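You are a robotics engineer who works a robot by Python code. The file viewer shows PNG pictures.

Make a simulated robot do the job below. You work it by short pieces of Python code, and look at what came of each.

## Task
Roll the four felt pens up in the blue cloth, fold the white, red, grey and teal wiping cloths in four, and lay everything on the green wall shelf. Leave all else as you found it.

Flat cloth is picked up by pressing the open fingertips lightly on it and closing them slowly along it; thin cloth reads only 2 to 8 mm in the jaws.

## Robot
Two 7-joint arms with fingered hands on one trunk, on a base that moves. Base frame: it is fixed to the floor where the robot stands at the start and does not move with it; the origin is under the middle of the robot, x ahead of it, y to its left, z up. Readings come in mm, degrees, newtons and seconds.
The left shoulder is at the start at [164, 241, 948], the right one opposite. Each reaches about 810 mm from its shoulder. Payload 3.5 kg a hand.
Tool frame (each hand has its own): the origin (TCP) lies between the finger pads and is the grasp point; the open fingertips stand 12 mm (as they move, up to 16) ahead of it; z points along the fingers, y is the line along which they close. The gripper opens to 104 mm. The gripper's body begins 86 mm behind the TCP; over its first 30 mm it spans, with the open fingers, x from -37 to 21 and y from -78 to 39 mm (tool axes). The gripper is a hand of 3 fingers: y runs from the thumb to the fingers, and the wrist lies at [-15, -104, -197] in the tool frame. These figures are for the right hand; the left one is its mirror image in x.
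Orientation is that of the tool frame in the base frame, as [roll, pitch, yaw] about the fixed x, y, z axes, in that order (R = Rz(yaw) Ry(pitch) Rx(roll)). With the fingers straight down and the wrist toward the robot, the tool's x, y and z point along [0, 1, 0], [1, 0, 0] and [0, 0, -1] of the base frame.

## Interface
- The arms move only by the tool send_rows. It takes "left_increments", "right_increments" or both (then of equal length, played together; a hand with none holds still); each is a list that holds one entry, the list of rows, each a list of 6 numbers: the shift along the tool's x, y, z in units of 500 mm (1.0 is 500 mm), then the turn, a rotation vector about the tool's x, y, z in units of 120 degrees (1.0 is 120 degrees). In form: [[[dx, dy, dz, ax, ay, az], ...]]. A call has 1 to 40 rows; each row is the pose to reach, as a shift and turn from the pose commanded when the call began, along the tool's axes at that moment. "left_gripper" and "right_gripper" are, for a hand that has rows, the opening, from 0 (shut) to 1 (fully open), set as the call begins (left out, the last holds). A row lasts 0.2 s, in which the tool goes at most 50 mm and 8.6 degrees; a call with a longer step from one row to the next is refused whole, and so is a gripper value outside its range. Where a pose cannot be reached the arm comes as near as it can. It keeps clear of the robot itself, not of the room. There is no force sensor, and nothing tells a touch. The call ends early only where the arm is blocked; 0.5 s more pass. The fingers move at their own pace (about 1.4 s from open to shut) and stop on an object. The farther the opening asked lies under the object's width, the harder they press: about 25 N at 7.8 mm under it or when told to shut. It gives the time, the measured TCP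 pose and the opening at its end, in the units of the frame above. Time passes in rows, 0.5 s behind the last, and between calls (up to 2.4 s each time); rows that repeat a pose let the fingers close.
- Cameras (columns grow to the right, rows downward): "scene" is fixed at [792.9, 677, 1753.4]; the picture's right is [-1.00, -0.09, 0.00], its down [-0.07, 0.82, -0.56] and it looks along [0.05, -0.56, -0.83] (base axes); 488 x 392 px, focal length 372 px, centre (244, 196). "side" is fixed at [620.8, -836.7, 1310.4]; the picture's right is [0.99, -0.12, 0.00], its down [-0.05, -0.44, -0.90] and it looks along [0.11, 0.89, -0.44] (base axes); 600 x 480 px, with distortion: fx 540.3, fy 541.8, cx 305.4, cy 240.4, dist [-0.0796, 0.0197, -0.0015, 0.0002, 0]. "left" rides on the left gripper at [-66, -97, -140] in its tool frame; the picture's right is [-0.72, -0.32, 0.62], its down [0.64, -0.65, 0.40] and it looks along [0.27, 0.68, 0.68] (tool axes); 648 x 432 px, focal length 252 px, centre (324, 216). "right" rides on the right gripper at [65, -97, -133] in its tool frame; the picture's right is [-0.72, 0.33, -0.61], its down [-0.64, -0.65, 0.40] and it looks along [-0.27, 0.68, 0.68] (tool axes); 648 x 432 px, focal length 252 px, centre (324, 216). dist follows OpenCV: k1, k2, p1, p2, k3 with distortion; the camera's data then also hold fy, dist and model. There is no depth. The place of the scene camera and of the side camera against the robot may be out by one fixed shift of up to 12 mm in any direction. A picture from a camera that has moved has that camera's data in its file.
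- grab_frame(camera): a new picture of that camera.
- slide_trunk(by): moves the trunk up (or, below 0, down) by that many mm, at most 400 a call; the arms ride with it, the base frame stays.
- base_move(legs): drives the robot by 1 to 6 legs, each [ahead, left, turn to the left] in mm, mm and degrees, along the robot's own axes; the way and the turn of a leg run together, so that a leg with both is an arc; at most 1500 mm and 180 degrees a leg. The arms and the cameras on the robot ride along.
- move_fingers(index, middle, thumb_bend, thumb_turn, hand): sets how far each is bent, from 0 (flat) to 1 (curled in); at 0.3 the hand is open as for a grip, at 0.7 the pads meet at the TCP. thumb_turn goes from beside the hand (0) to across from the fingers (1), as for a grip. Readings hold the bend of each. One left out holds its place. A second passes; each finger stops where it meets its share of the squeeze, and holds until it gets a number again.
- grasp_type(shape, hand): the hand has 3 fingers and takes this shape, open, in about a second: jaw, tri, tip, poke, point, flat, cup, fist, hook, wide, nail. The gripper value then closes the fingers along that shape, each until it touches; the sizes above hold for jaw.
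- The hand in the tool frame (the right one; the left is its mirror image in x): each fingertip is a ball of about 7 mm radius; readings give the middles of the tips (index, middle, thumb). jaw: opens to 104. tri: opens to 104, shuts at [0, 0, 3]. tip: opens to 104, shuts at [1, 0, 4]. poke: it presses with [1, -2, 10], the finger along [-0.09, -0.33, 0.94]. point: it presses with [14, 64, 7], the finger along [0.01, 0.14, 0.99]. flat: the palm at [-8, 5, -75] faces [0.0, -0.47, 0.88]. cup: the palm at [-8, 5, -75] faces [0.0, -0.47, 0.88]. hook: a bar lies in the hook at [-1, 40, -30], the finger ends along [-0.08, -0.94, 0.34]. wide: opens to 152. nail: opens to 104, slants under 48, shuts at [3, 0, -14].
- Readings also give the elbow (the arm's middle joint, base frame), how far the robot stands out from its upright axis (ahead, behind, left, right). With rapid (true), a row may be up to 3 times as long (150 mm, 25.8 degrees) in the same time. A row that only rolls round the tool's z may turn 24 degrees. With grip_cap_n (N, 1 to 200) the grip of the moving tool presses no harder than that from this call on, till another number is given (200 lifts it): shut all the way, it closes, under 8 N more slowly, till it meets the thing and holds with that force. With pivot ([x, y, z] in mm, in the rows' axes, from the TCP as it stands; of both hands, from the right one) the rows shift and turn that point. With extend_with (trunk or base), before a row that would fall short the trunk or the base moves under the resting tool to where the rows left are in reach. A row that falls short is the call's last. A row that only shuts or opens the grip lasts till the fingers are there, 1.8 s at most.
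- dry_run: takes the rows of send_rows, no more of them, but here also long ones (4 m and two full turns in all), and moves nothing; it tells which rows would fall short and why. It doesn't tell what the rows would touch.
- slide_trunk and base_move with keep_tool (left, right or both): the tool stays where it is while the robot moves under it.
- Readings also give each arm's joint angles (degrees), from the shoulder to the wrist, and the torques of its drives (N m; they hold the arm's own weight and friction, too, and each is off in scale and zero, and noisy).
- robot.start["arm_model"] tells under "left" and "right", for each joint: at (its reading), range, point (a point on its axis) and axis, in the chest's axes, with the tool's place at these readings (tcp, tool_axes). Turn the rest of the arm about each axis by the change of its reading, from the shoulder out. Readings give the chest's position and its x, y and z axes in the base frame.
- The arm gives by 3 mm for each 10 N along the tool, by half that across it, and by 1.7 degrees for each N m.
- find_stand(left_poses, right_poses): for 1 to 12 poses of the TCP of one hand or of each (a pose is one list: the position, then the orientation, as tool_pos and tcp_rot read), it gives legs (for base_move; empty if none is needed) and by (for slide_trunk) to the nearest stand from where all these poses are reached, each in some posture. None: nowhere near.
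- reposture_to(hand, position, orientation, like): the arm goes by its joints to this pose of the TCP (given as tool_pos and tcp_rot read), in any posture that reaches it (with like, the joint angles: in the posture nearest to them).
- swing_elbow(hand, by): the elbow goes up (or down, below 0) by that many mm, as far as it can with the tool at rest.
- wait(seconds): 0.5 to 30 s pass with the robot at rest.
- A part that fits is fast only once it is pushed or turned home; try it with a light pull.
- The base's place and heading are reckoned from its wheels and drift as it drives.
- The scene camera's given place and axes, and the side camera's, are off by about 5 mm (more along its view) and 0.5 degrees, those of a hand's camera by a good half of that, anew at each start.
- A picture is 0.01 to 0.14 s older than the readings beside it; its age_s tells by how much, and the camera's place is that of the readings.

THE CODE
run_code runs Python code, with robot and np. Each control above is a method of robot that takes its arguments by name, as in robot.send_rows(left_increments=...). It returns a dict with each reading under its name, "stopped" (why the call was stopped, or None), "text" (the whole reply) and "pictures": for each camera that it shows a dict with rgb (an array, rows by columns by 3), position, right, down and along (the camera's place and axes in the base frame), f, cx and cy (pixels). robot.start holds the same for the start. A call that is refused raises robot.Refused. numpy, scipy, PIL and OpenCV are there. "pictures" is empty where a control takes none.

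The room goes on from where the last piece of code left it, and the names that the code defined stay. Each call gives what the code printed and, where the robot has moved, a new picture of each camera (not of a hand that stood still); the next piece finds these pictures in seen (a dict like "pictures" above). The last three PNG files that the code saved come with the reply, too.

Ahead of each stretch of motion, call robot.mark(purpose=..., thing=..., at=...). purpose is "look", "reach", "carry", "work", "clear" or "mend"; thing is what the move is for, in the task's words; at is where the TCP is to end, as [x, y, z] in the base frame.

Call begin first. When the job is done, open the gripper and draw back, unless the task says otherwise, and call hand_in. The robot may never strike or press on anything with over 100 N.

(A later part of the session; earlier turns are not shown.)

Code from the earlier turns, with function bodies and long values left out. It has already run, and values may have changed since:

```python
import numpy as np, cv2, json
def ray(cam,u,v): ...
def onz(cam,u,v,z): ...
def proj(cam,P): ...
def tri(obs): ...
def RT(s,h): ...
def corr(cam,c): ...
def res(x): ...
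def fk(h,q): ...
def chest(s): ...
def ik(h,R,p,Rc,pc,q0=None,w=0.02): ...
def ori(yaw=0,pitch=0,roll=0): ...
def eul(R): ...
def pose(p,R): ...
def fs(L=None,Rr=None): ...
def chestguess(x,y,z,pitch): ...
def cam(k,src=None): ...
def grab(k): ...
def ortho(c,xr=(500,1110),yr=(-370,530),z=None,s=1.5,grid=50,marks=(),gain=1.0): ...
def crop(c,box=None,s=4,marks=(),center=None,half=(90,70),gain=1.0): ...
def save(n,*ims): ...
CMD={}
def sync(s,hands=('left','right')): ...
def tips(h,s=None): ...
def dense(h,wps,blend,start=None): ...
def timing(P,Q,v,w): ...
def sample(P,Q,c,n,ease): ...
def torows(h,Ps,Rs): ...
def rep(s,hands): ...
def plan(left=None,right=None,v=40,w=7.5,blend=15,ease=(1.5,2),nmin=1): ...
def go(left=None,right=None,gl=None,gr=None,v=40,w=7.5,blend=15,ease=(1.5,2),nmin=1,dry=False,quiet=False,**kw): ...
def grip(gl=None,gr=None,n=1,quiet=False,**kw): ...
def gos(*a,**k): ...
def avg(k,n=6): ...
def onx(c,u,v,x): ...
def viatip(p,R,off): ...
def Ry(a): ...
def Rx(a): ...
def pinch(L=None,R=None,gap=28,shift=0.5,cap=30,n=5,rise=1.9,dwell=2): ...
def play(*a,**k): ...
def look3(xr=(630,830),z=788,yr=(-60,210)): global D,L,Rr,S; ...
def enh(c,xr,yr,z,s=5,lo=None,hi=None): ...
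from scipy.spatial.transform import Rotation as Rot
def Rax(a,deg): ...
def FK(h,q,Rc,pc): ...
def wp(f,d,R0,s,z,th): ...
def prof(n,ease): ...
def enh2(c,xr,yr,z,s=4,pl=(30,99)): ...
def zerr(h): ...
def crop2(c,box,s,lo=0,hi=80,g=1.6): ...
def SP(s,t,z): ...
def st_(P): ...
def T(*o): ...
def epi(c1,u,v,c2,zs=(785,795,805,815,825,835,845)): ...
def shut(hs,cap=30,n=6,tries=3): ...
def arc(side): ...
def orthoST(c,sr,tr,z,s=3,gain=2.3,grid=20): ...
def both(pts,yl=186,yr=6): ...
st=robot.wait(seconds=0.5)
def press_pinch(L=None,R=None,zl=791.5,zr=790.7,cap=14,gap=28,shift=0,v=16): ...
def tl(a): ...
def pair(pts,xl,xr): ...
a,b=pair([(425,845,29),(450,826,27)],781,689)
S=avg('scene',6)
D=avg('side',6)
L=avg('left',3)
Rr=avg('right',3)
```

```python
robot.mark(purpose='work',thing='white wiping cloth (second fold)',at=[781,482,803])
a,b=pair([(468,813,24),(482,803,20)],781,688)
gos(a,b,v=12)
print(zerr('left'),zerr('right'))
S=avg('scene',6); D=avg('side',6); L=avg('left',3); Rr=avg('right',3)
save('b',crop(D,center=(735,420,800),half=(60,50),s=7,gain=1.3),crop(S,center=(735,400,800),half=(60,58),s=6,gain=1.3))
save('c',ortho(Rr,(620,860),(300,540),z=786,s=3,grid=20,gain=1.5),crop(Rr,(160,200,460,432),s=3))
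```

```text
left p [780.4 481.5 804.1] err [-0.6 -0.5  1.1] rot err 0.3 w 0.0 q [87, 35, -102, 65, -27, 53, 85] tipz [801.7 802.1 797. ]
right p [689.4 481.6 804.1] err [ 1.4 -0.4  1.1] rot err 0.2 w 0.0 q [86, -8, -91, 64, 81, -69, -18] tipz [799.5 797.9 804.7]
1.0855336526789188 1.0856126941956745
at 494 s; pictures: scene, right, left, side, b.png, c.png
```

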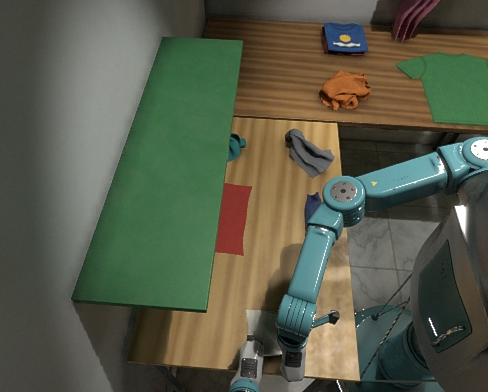

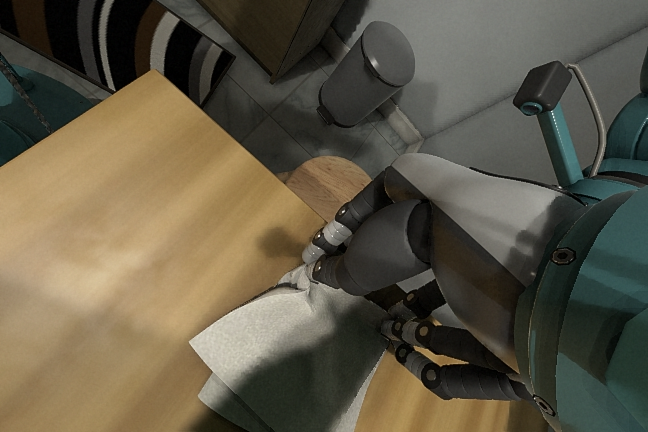

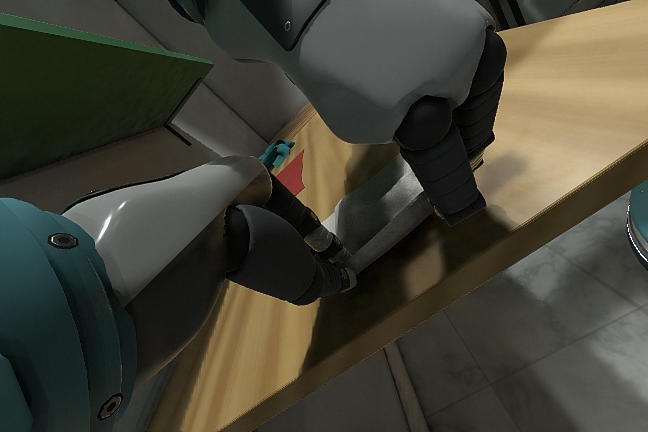

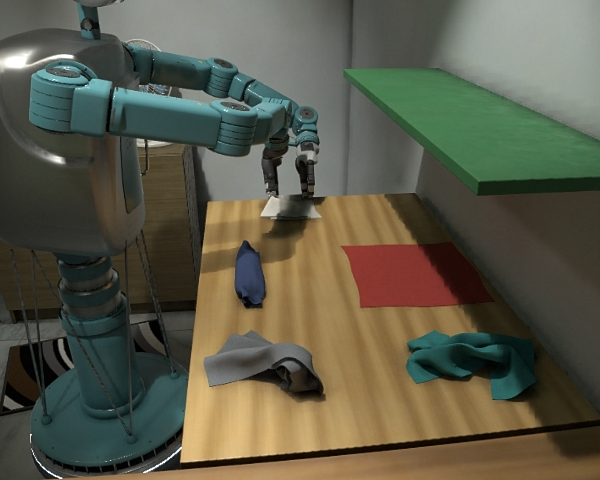

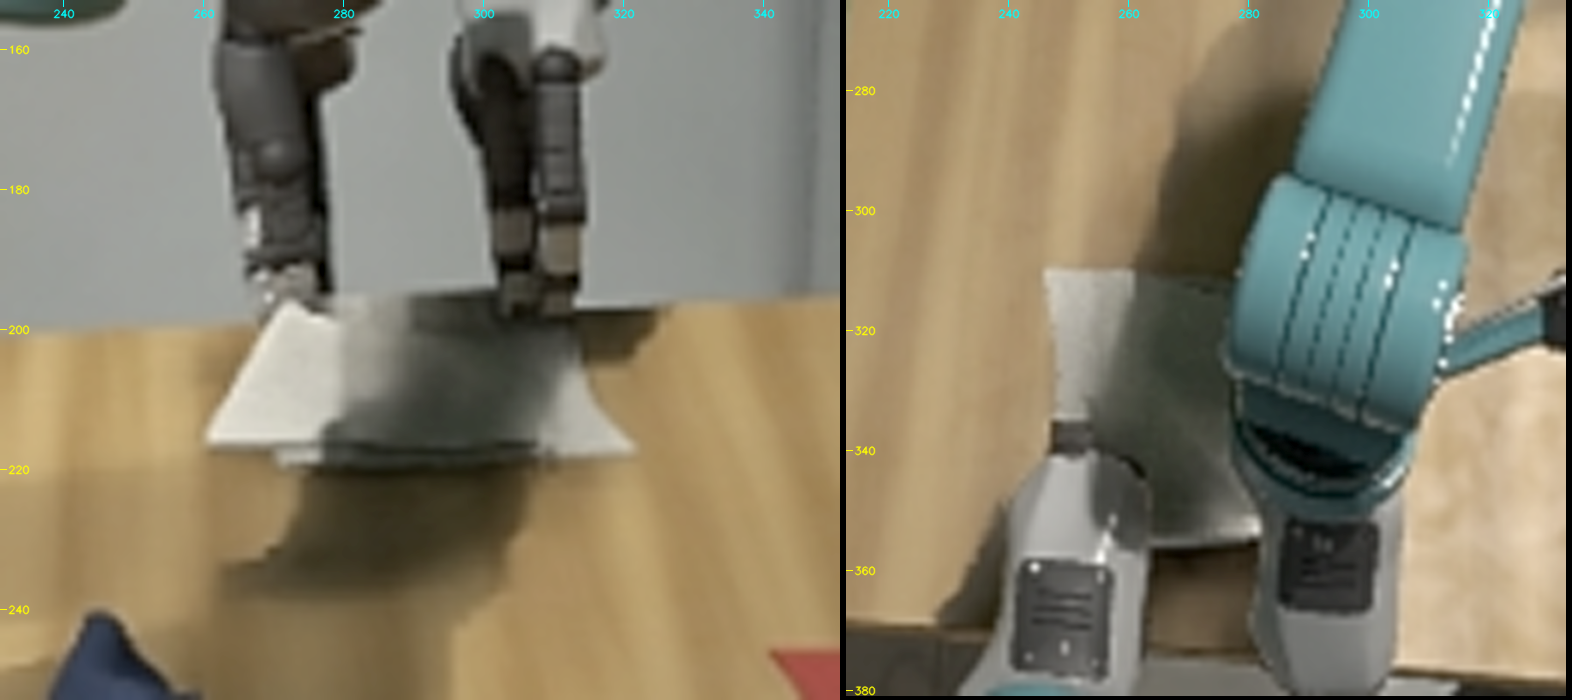

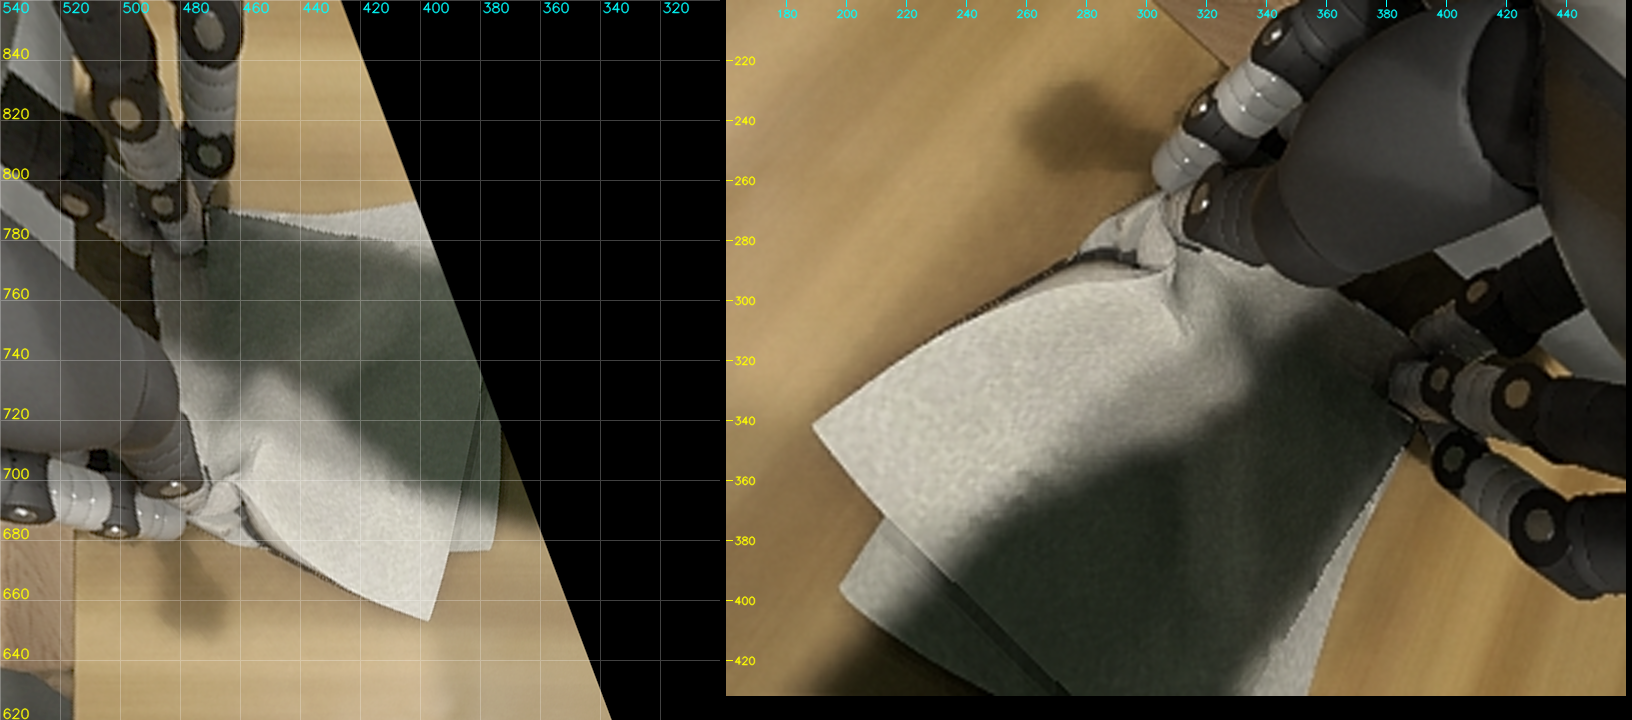

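```python
robot.mark(purpose='clear',thing='white wiping cloth',at=[781,490,870])
grip(gl=28,gr=28,n=4,quiet=True)
a,b=pair([(488,820,20),(490,870,15)],781,688)
gos(a,b,v=20)
S=avg('scene',6); D=avg('side',6); L=avg('left',3); Rr=avg('right',3)
save('b',crop(D,center=(735,420,800),half=(60,50),s=7,gain=1.3),crop(S,center=(735,400,800),half=(60,58),s=6,gain=1.3))
save('c',ortho(Rr,(620,860),(300,540),z=786,s=3,grid=20,gain=1.5),ortho(L,(620,860),(300,540),z=786,s=3,grid=20,gain=1.5))
```

```text
left p [781.9 490.6 870.8] err [0.9 0.6 0.8] rot err 0.2 w 30.0 q [99, 38, -106, 74, -32, 52, 98] tipz [872.1 872.2 863.7]
right p [687.5 490.1 870. ] err [-0.5  0.1  0. ] rot err 0.1 w 25.5 q [90, -5, -84, 72, 83, -72, -15] tipz [860.8 860.6 872.2]
at 497 s; pictures: scene, right, left, side, b.png, c.png
```

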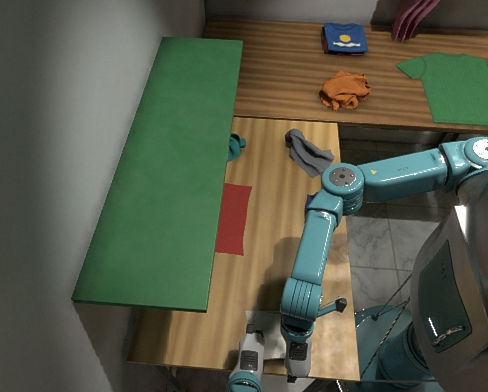

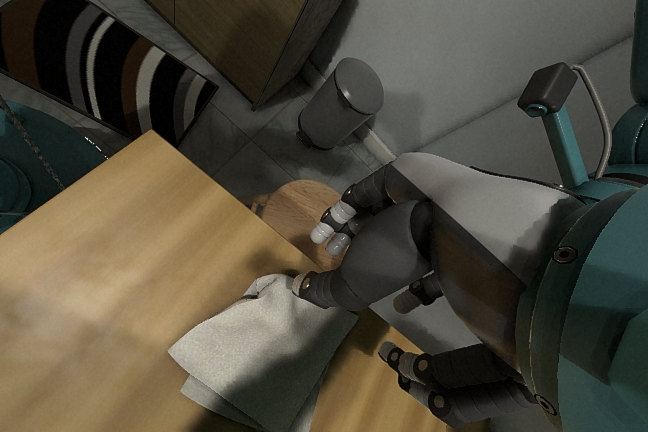

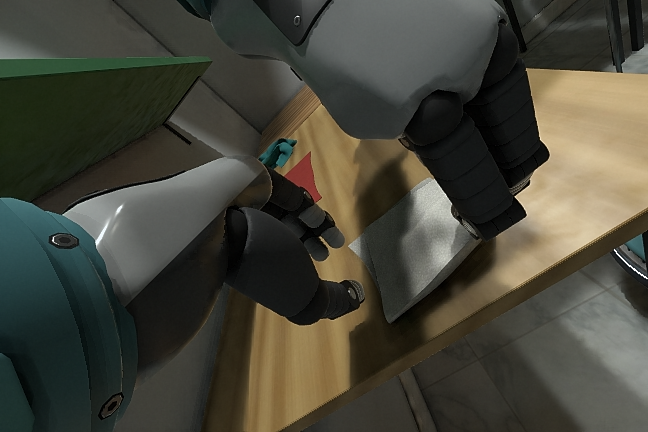

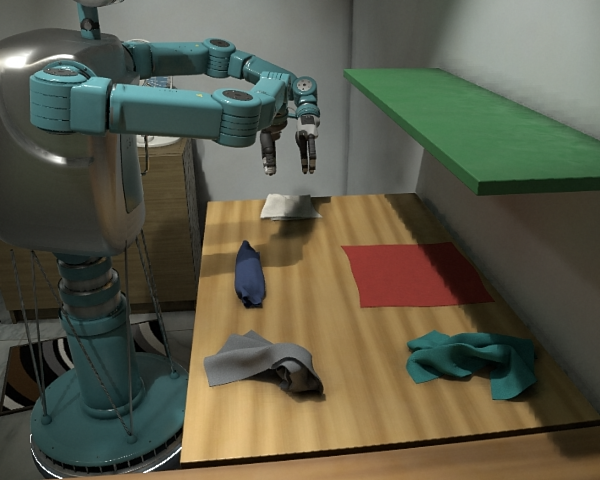

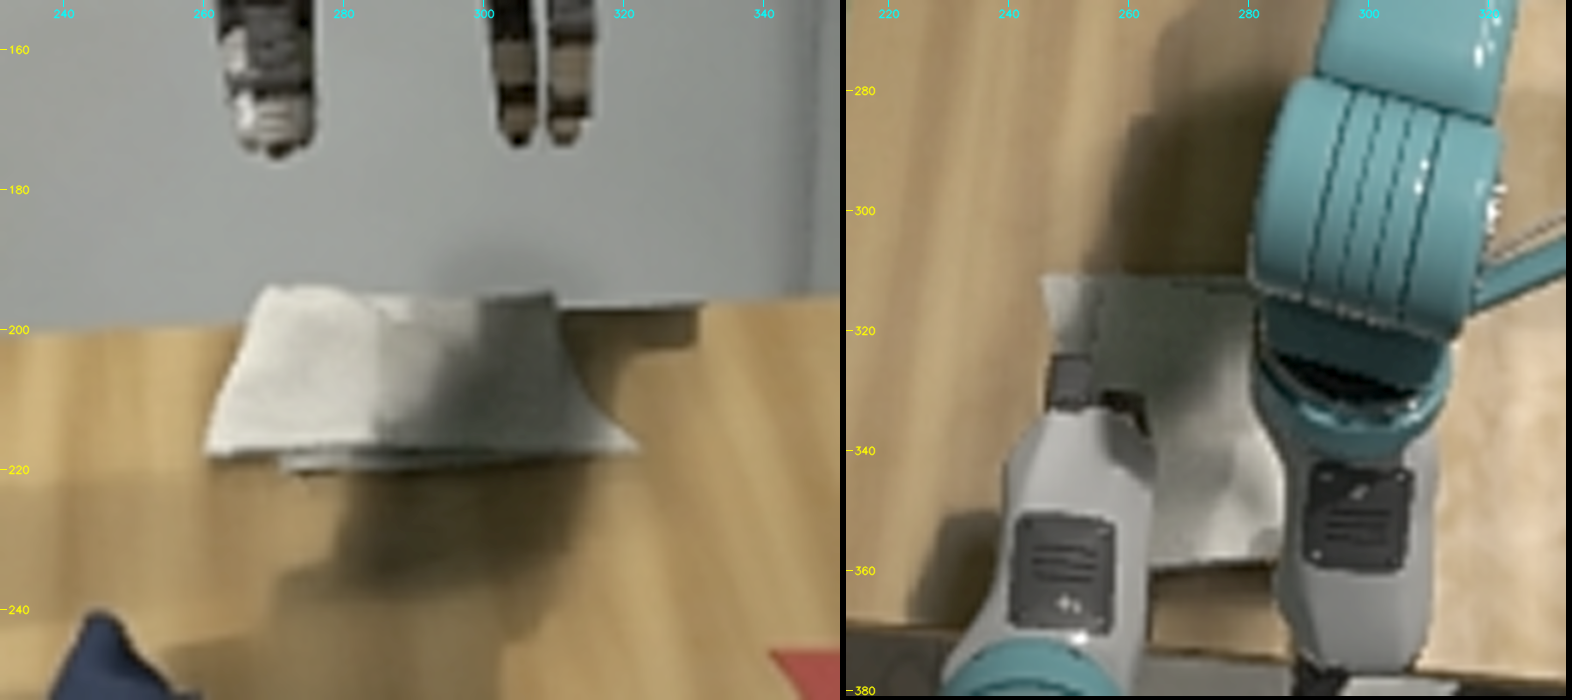

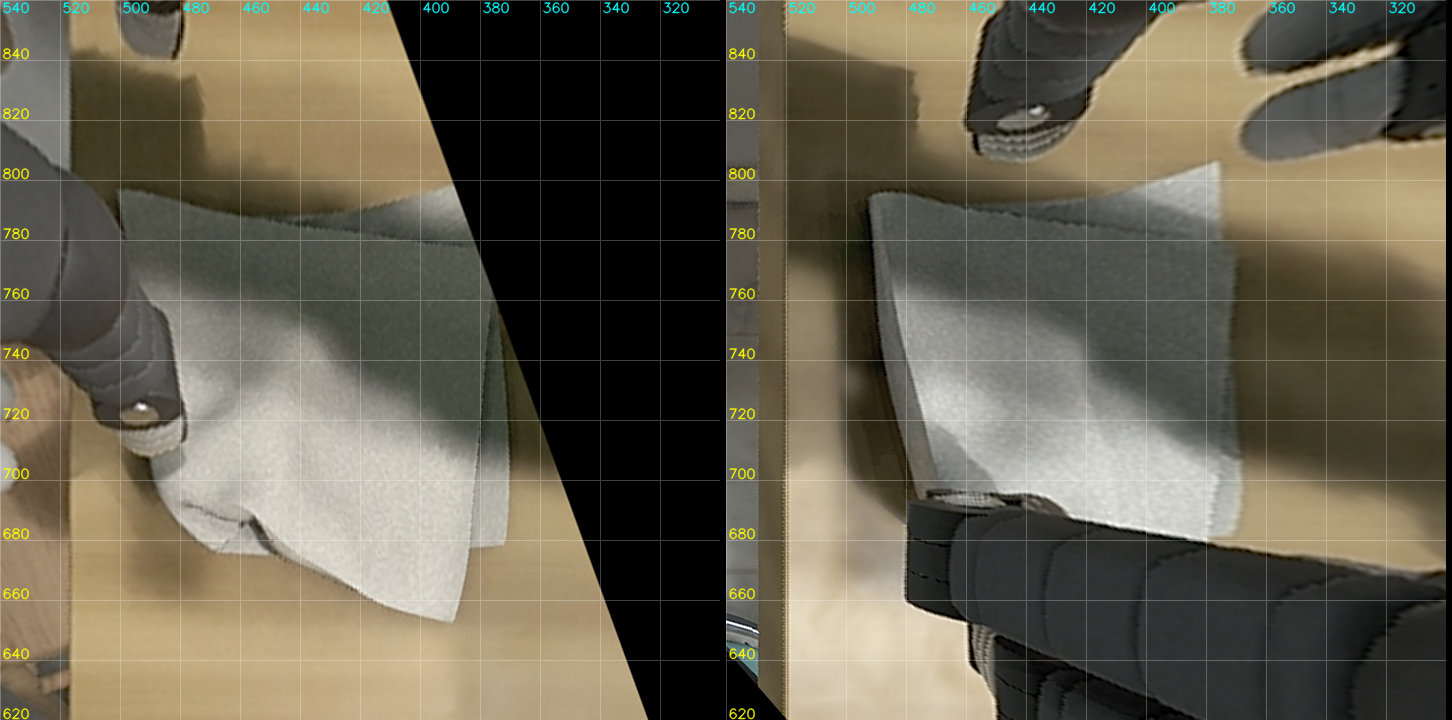

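```python
am=robot.start['arm_model']
for h in am: print(h,[j['range'] for j in am[h]['joints']] if 'joints' in am[h] else am[h])
save('a',ortho(S,(520,1110),(-370,530),s=1.3,grid=50),ortho(D,(520,1110),(-370,530),s=1.3,grid=50)[:, 350:])
```

```text
left {'at': [134.52, 43.27, -55.91, 126.38, 93.54, -115.14, 80.36], 'range': [[-66.0, 170.0], [-23.0, 147.0], [-147.0, 147.0], [2.0, 144.0], [-164.0, 164.0], [-115.0, 115.0], [-172.0, 172.0]], 'point': [[20.0, 173.5, 0.0], [20.0, 240.5, 0.0], [67.0, 302.5, 46.2], [176.9, 429.9, 176.9], [162.5, 356.0, 232.5], [106.0, 187.2, 296.8], [154.2, 187.1, 270.2]], 'axis': [[0.0, -1.0, 0.0], [-0.7012, 0.0, 0.713], [-0.5191, -0.6855, -0.5105], [0.8546, -0.4081, -0.3211], [0.2984, 0.8921, -0.3393], [-0.4769, -0.1686, -0.8626], [-0.8752, 0.0006, 0.4837]], 'slides': [False, False, False, False, False, False, False], 'tcp': [281.8, 171.9, 159.3], 'tool_axes': [[0.0, 1.0, -0.0013], [0.913, 0.0005, 0.4079], [0.4079, -0.0012, -0.913]]}
right {'at': [138.08, 39.61, -58.13, 122.38, -85.77, 115.17, -99.01], 'range': [[-66.0, 170.0], [-23.0, 147.0], [-147.0, 147.0], [2.0, 144.0], [-164.0, 164.0], [-115.0, 115.0], [-172.0, 172.0]], 'point': [[20.0, -173.5, 0.0], [20.0, -240.5, 0.0], [66.6, -298.2, 51.9], [174.4, -414.0, 194.6], [159.5, -339.8, 249.6], [102.3, -170.5, 312.3], [150.4, -170.6, 285.6]], 'axis': [[0.0, -1.0, 0.0], [0.7441, 0.0, -0.6681], [0.5147, -0.6375, 0.5732], [-0.8568, -0.4068, 0.3169], [-0.3019, 0.8939, 0.3312], [-0.4801, 0.1576, -0.863], [0.8738, -0.0005, -0.4862]], 'slides': [False, False, False, False, False, False, False], 'tcp': [277.7, -155.5, 174.4], 'tool_axes': [[0.0009, 1.0, 0.0006], [0.9142, -0.0011, 0.4053], [0.4053, 0.0002, -0.9142]]}
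at 497 s; pictures: none, as the robot has not moved
```

```python
def chest(s=None):
    s=st if s is None else s
    return np.array(s['chest axes']).T,np.array(s['chest position'])
def trace(h,wps,dp=(0,0,0),q=None,n=4,show=True):
    Rc,pc=chest();pc=pc+np.array(dp)
    q=np.array(st[h+'_joint angles']) if q is None else np.array(q)
    R0,p0=wps[0][1],np.array(wps[0][0],float)
    for p1,R1 in wps[1:]:
        p1=np.array(p1,float);rv=Rot.from_matrix(R0.T@R1).as_rotvec()
        for t in np.linspace(0,1,n+1)[1:]:
            q,e,P,m=ik(h,R0@Rot.from_rotvec(rv*t).as_matrix(),p0+(p1-p0)*t,Rc,pc,q)
        if show: print(h,p1,'q',q.round(0),'err %.1f margin %.0f'%(e,m),'elbow',P[3].round(0),'wrist',P[5].round(0))
        R0,p0=R1,p1
    return q
dp=(0,-275,0)
l0=(CMD['left'][1]+dp,CMD['left'][0]);r0=(CMD['right'][1]+dp,CMD['right'][0])
trace('left',[l0,((790,215,865),ori(-45,10)),((830,205,850),ori(0,5)),((948,194,815),ori(0,.7)),((948,194,792),ori(0,.7)),((850,194,922),ori(0,16)),((712,194,801),ori(0,21))],dp)
trace('right',[r0,((720,90,865),ori(45,0)),((830,-10,850),ori(0,5)),((941,-20,815),ori(0,.7)),((941,-20,792),ori(0,.7)),((850,-20,922),ori(0,16)),((712,-20,801),ori(0,21))],dp)
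```

```text
left [790. 215. 865.] q [ 88.  48. -90. 104.  66. -37.  18.] err 0.1 margin 40 elbow [ 525.  535. 1081.] wrist [ 704.  323. 1041.]
left [830. 205. 850.] q [ 81.  31. -81.  98.  34. -74.  70.] err 0.0 margin 41 elbow [ 567.  461. 1041.] wrist [ 709.  220. 1037.]
left [948. 194. 815.] q [ 82.   8. -72.  45.  42. -57.  43.] err 0.0 margin 31 elbow [ 598.  345. 1039.] wrist [ 841.  209. 1011.]
left [948. 194. 792.] q [ 80.   6. -72.  42.  40. -53.  42.] err 0.0 margin 29 elbow [ 595.  336. 1030.] wrist [841. 209. 988.]
left [850. 194. 922.] q [ 86.  31. -81. 103.  28. -77.  74.] err 0.0 margin 38 elbow [ 574.  461. 1067.] wrist [ 695.  209. 1083.]
left [712. 194. 801.] q [ 22.  22. -46. 125. -20. -78.  50.] err 0.0 margin 19 elbow [386. 420. 854.] wrist [544. 209. 948.]
right [720.  90. 865.] q [ 82.  27. -81. 109.  51. -66.  39.] err 0.0 margin 35 elbow [ 583. -264. 1043.] wrist [ 657.    5. 1062.]
right [830. -10. 850.] q [ 82.  29. -82.  98.  33. -76.  73.] err 0.0 margin 39 elbow [ 579. -273. 1044.] wrist [ 709.  -25. 1037.]
right [941. -20. 815.] q [ 80.  12. -72.  52.  40. -59.  46.] err 0.0 margin 35 elbow [ 600. -186. 1034.] wrist [ 834.  -35. 1011.]
right [941. -20. 792.] q [ 78.  10. -71.  49.  38. -56.  45.] err 0.0 margin 33 elbow [ 596. -179. 1023.] wrist [834. -35. 988.]
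right [850. -20. 922.] q [ 86.  32. -81. 104.  28. -78.  75.] err 0.0 margin 37 elbow [ 578. -289. 1068.] wrist [ 695.  -35. 1083.]
right [712. -20. 801.] q [ 23.  23. -46. 126. -20. -79.  52.] err 0.0 margin 18 elbow [ 394. -254.  857.] wrist [544. -35. 948.]
at 497 s; pictures: none, as the robot has not moved
```

```python
robot.mark(purpose='reach',thing='red wiping cloth',at=[948,194,815])
st=robot.base_move(legs=[[-2,-275,-0.5]]);sync(st)
print(st['robot x, y, heading'],st['stopped'],CMD['left'][1],CMD['right'][1])
lw=[((785,215,866),ori(-45,10)),((830,205,850),ori(0,7)),((915,196,826),ori(0,3))]
rw=[((720,90,866),ori(45,0)),((830,-10,850),ori(0,7)),((908,-20,826),ori(0,3))]
print(go(lw,rw,dry=True))
S=avg('scene',4); D=avg('side',4)
save('a',ortho(S,(520,1110),(-370,530),s=1.3,grid=50))
```

```text
[224.5, 80.5, 0.3] None [783.3 205.7 870.6] [689.1 206.  869.7]
dry 16 ok
True
at 500 s; pictures: scene, right, left, side, a.png
```

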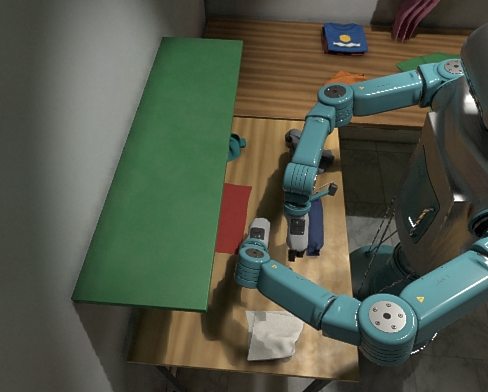

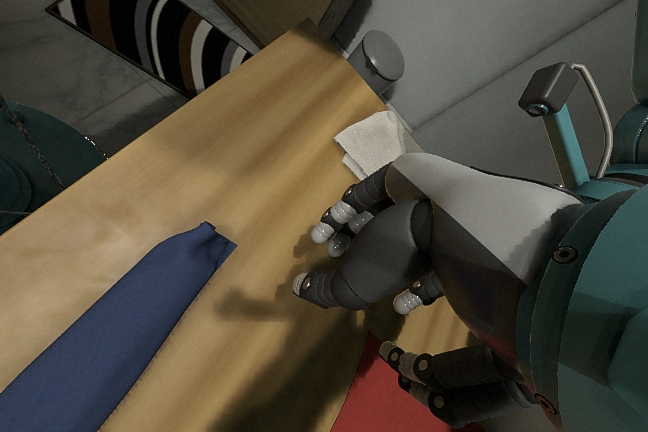

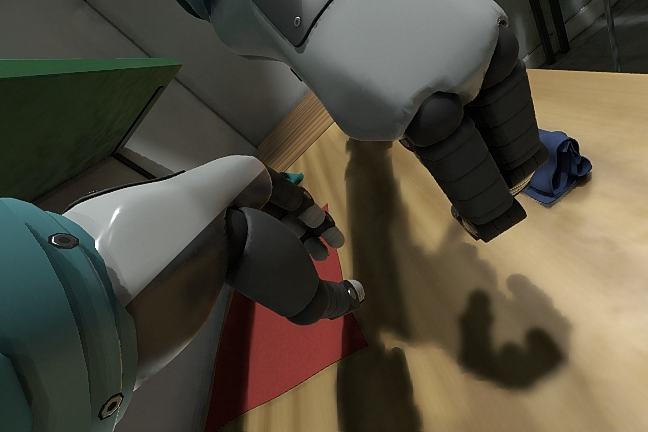

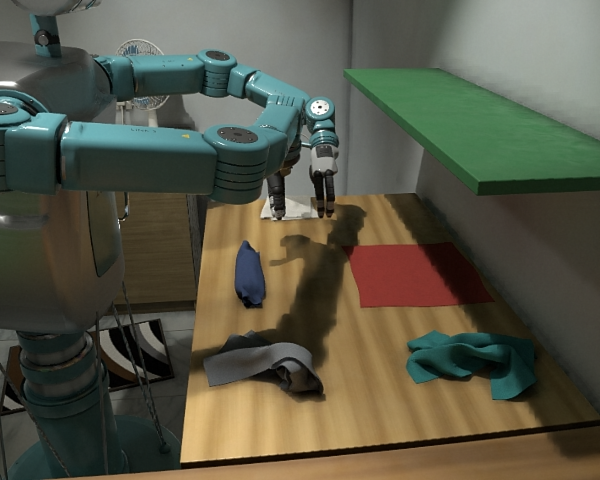

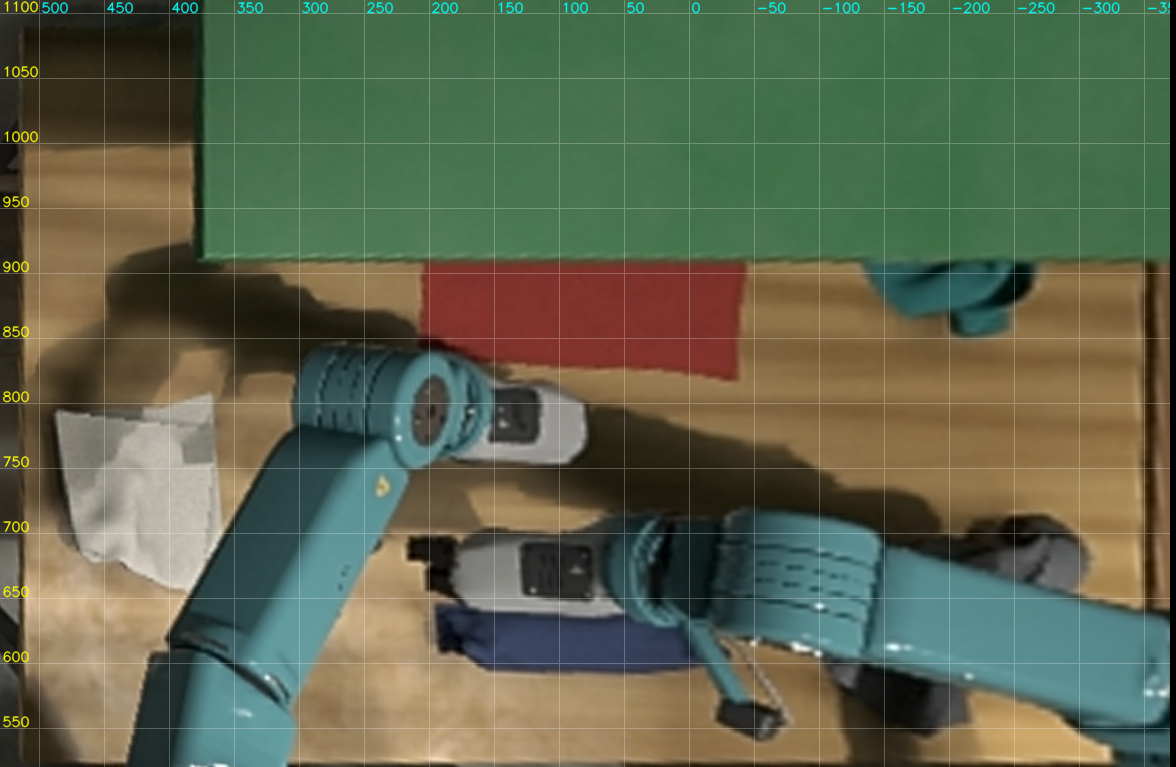

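```python
rw=[((705,120,868),ori(65,0)),((760,20,860),ori(25,3)),((830,-12,850),ori(0,7)),((908,-20,826),ori(0,3))]
gos(lw,rw,gl=28,gr=28,v=35,blend=25)
print(st['left_elbow'],st['right_elbow'])
S=avg('scene',4); D=avg('side',4); L=avg('left',3); Rr=avg('right',3)
save('a',ortho(L,(790,1100),(-80,240),z=781.5,s=2.5,grid=20,gain=1.8),ortho(Rr,(790,1100),(-80,240),z=781.5,s=2.5,grid=20,gain=1.8))
```

```text
left p [914.9 195.5 825.8] err [-0.1 -0.5 -0.2] rot err 0.1 w 30.0 q [106, 15, -124, 68, 63, -42, 76] tipz [822.9 822.9 823.1]
right p [907.7 -20.1 826.1] err [-0.3 -0.1  0.1] rot err 0.2 w 25.5 q [81, 19, -78, 70, 37, -64, 58] tipz [823.4 823.2 821.4]
[610.0, 375.0, 1140.0] [593.0, -230.0, 1036.0]
at 504 s; pictures: scene, right, left, side, a.png
```

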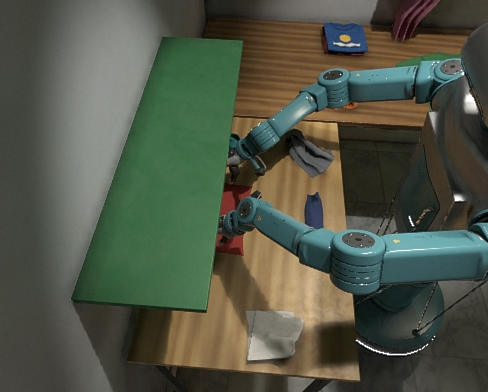

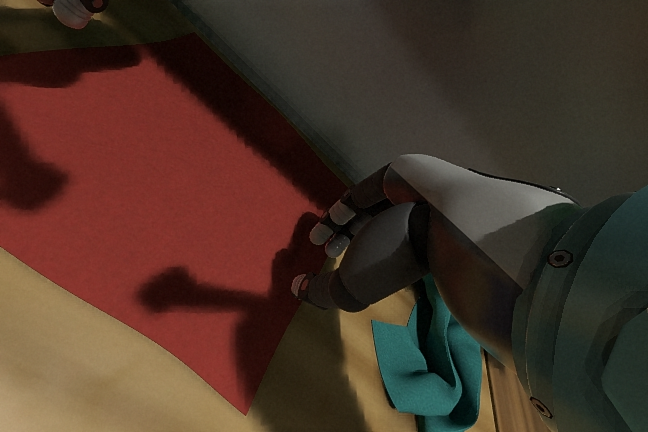

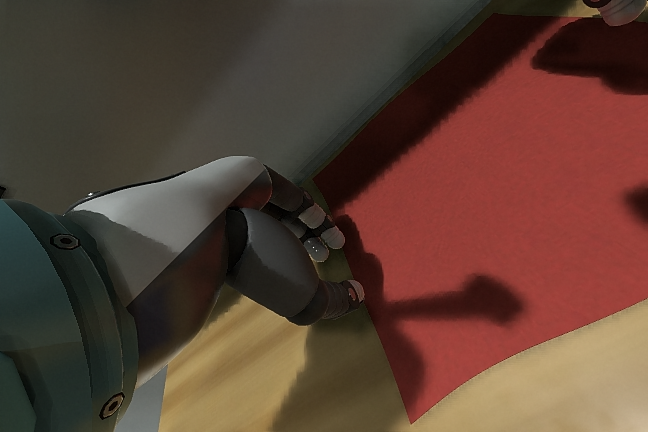

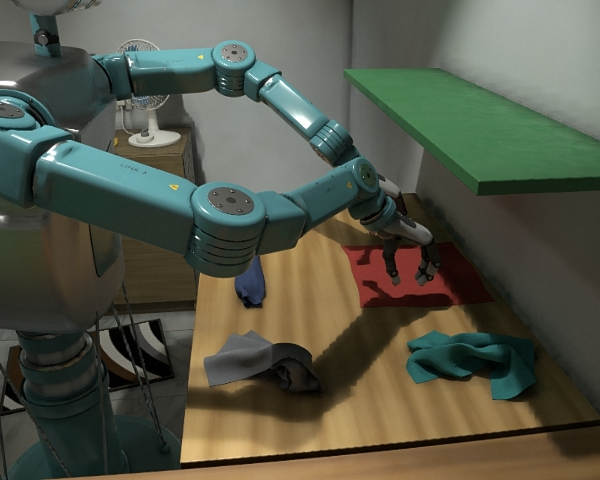

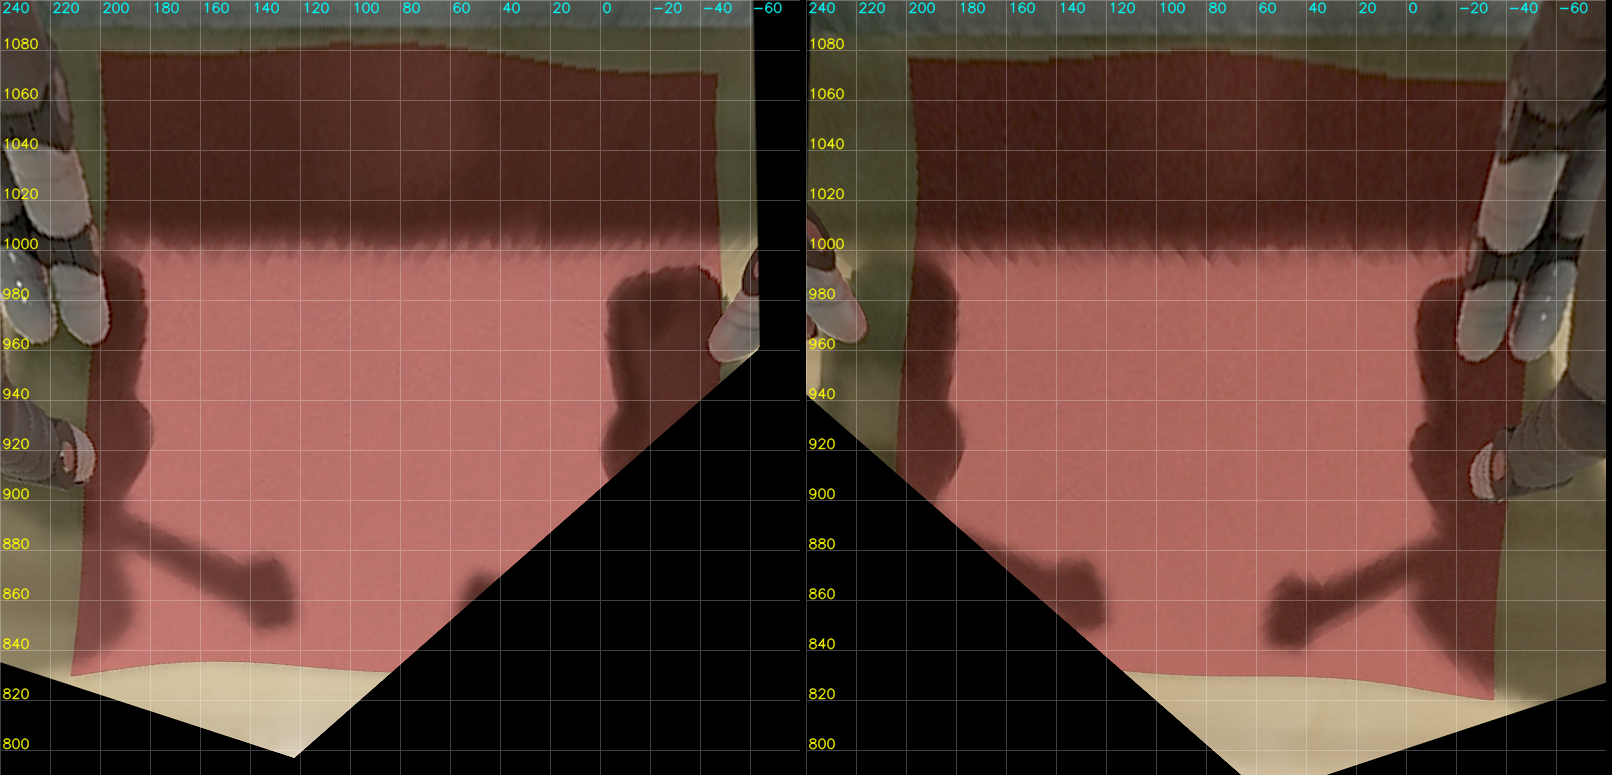

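```python
robot.mark(purpose='reach',thing='red wiping cloth',at=[955,186,792])
press_pinch(((955,186),ori(-2,.7)),((945.5,-30.5),ori(-2,.7)))
robot.mark(purpose='work',thing='red wiping cloth (first fold)',at=[945,184,818])
go([((947,185,818),ori(-2,4))],[((939,-29.5,818),ori(-2,4))],v=8)
S=avg('scene',4); D=avg('side',4); L=avg('left',3); Rr=avg('right',3)
print(st['left_fingertips'],st['right_fingertips'])
save('a',crop(L,(220,150,520,400),s=2.6,gain=1.5),crop(Rr,(130,150,430,400),s=2.6,gain=1.5))
```

```text
above [np.float64(0.1), np.float64(-0.2)] [30.0, 25.5]
press [np.float64(1.7), np.float64(2.4)]
left w 6.2 tips [[-6.4, 7.9, 3.2], [11.2, 5.6, 2.2], [-0.9, -6.0, 1.1]] err [-0.5 -0.9  0.7]
right w 0.0 tips [[2.3, 3.7, 3.7], [-12.2, 2.5, 3.4], [-3.6, -7.1, 3.1]] err [-0.3  0.8  0.5]
left p [946.9 185.4 817.6] err [-0.1  0.4 -0.4] rot err 0.2 w 5.9 q [99, 10, -118, 53, 67, -39, 63] tipz [815.  816.3 816.1]
right p [939.6 -28.6 817.6] err [ 0.6  0.9 -0.4] rot err 0.4 w 0.0 q [82, 14, -79, 57, 39, -58, 55] tipz [814.1 814.4 814.1]
[[-6.4, 7.9, 3.2], [10.8, 4.9, 1.6], [-0.9, -6.0, 1.1]] [[2.3, 3.7, 3.7], [-12.2, 2.5, 3.4], [-3.6, -7.1, 3.1]]
at 512 s; pictures: scene, right, left, side, a.png
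```

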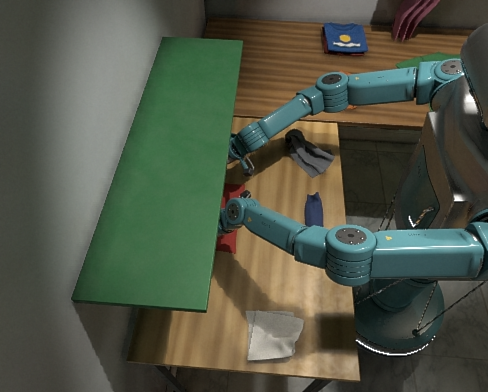

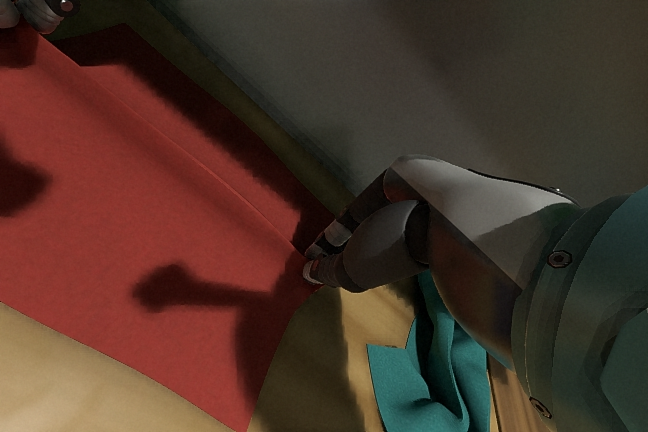

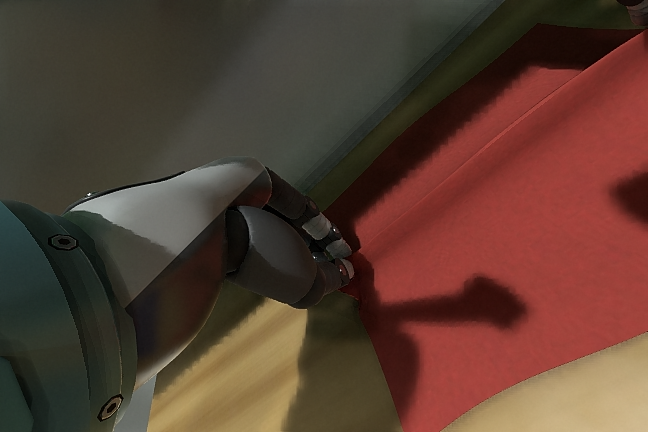

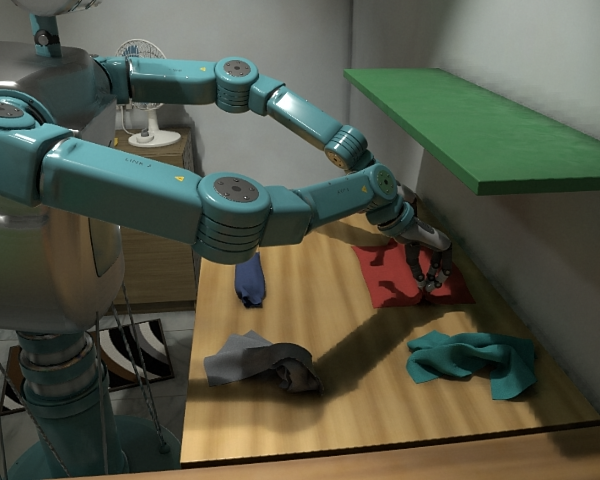

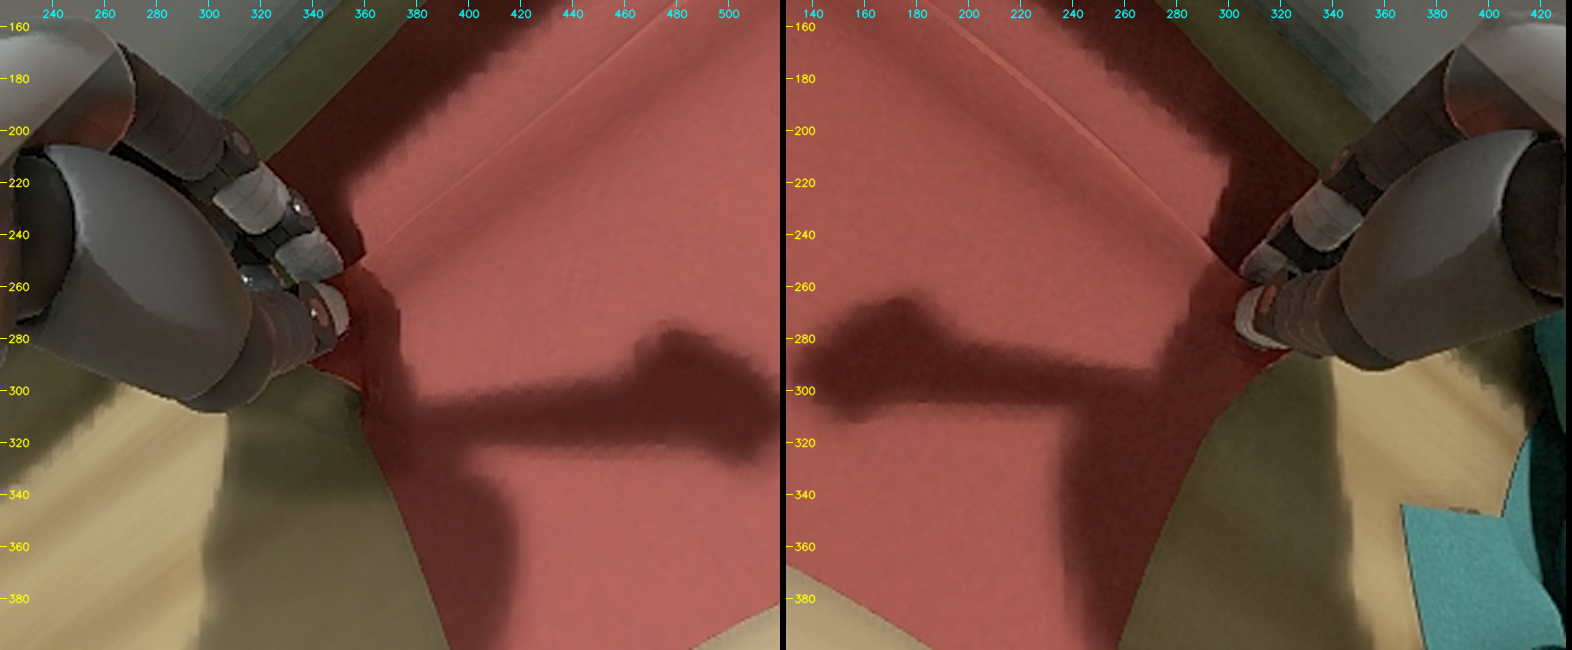

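```python
robot.mark(purpose='work',thing='red wiping cloth (first fold)',at=[850,185,922])
a,b=both([(918,858,ori(0,11)),(880,900,ori(0,15)),(850,922,ori(0,16))],185,-29.5)
gos(a,b,v=18)
S=avg('scene',4); D=avg('side',4); L=avg('left',3); Rr=avg('right',3)
print(st['left_fingertips'],st['right_fingertips'])
save('a',crop(D,center=(850,80,850),half=(90,80),s=5,gain=1.4))
```

```text
left p [849.5 184.9 921.4] err [-0.5 -0.1 -0.6] rot err 0.1 w 5.9 q [114, 28, -116, 104, 39, -63, 98] tipz [920.5 921.2 918.8]
right p [850.8 -29.2 921.9] err [ 0.8  0.3 -0.1] rot err 0.1 w 0.0 q [85, 32, -78, 104, 27, -78, 73] tipz [919.4 919.4 916. ]
[[-6.4, 7.9, 3.2], [10.8, 4.9, 1.6], [-1.5, -5.4, 1.2]] [[2.3, 3.7, 3.7], [-12.2, 1.1, 2.9], [-2.6, -8.2, 3.8]]
at 514 s; pictures: scene, right, left, side, a.png
```

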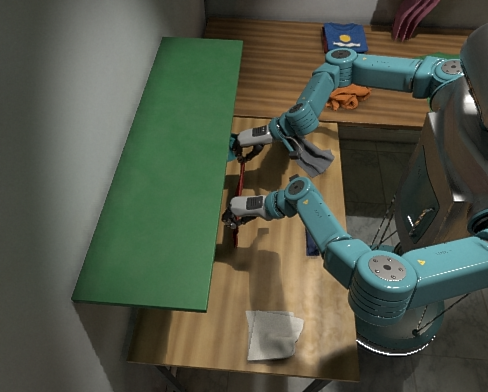

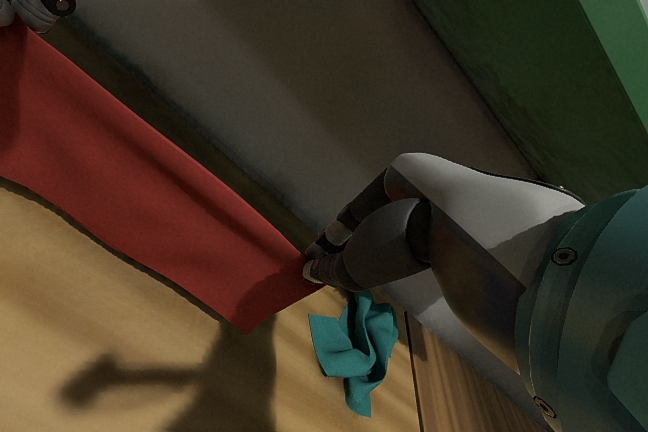

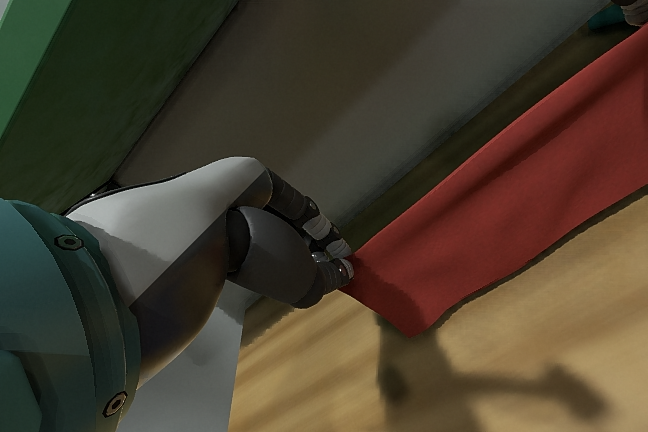

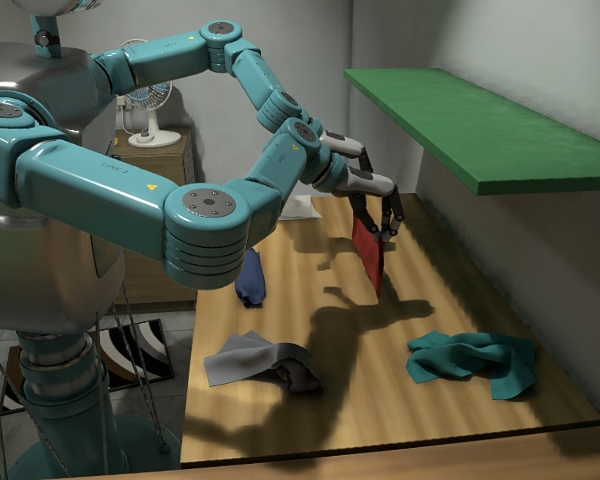

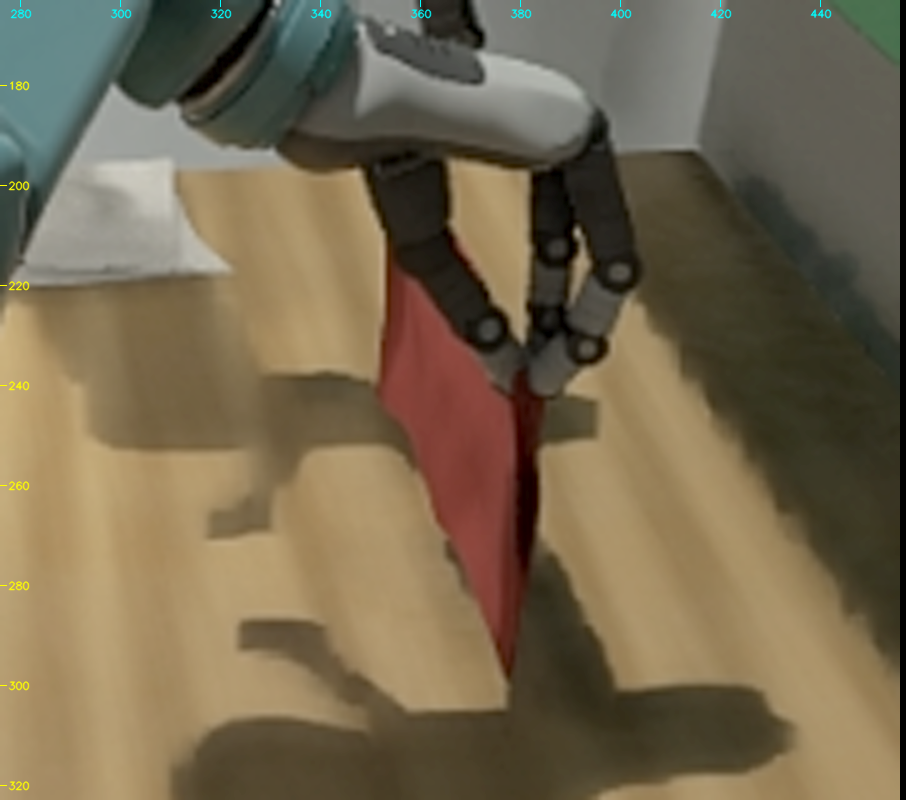

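```python
robot.mark(purpose='work',thing='red wiping cloth (first fold)',at=[714,185,801])
a,b=both([(829,906,ori(0,17)),(787,864,ori(0,18)),(744,822,ori(0,20)),(714,801,ori(0,20))],185,-29.5)
gos(a,b,v=16)
S=avg('scene',4); D=avg('side',4); L=avg('left',3); Rr=avg('right',3)
print(st['left_fingertips'],st['right_fingertips'],zerr('left'),zerr('right'))
save('a',ortho(L,(640,900),(-80,240),z=783,s=2.5,grid=20,gain=1.8),ortho(Rr,(640,900),(-80,240),z=783,s=2.5,grid=20,gain=1.8))
```

```text
left p [713.6 185.1 800.7] err [-0.4  0.1 -0.3] rot err 0.3 w 5.9 q [96, 27, -126, 125, 9, -87, 121] tipz [800.4 800.8 797.7]
right p [714.8 -28.9 801.1] err [0.8 0.6 0.1] rot err 0.3 w 0.0 q [65, 38, -92, 125, -4, -88, 92] tipz [798.9 798.7 794.7]
[[-6.4, 7.9, 3.2], [10.8, 4.9, 1.6], [-1.5, -5.4, 1.2]] [[2.3, 3.7, 3.7], [-12.2, 1.1, 2.9], [-2.6, -8.2, 3.8]] -0.2999999999999545 0.10000000000013642
at 518 s; pictures: scene, right, left, side, a.png
```

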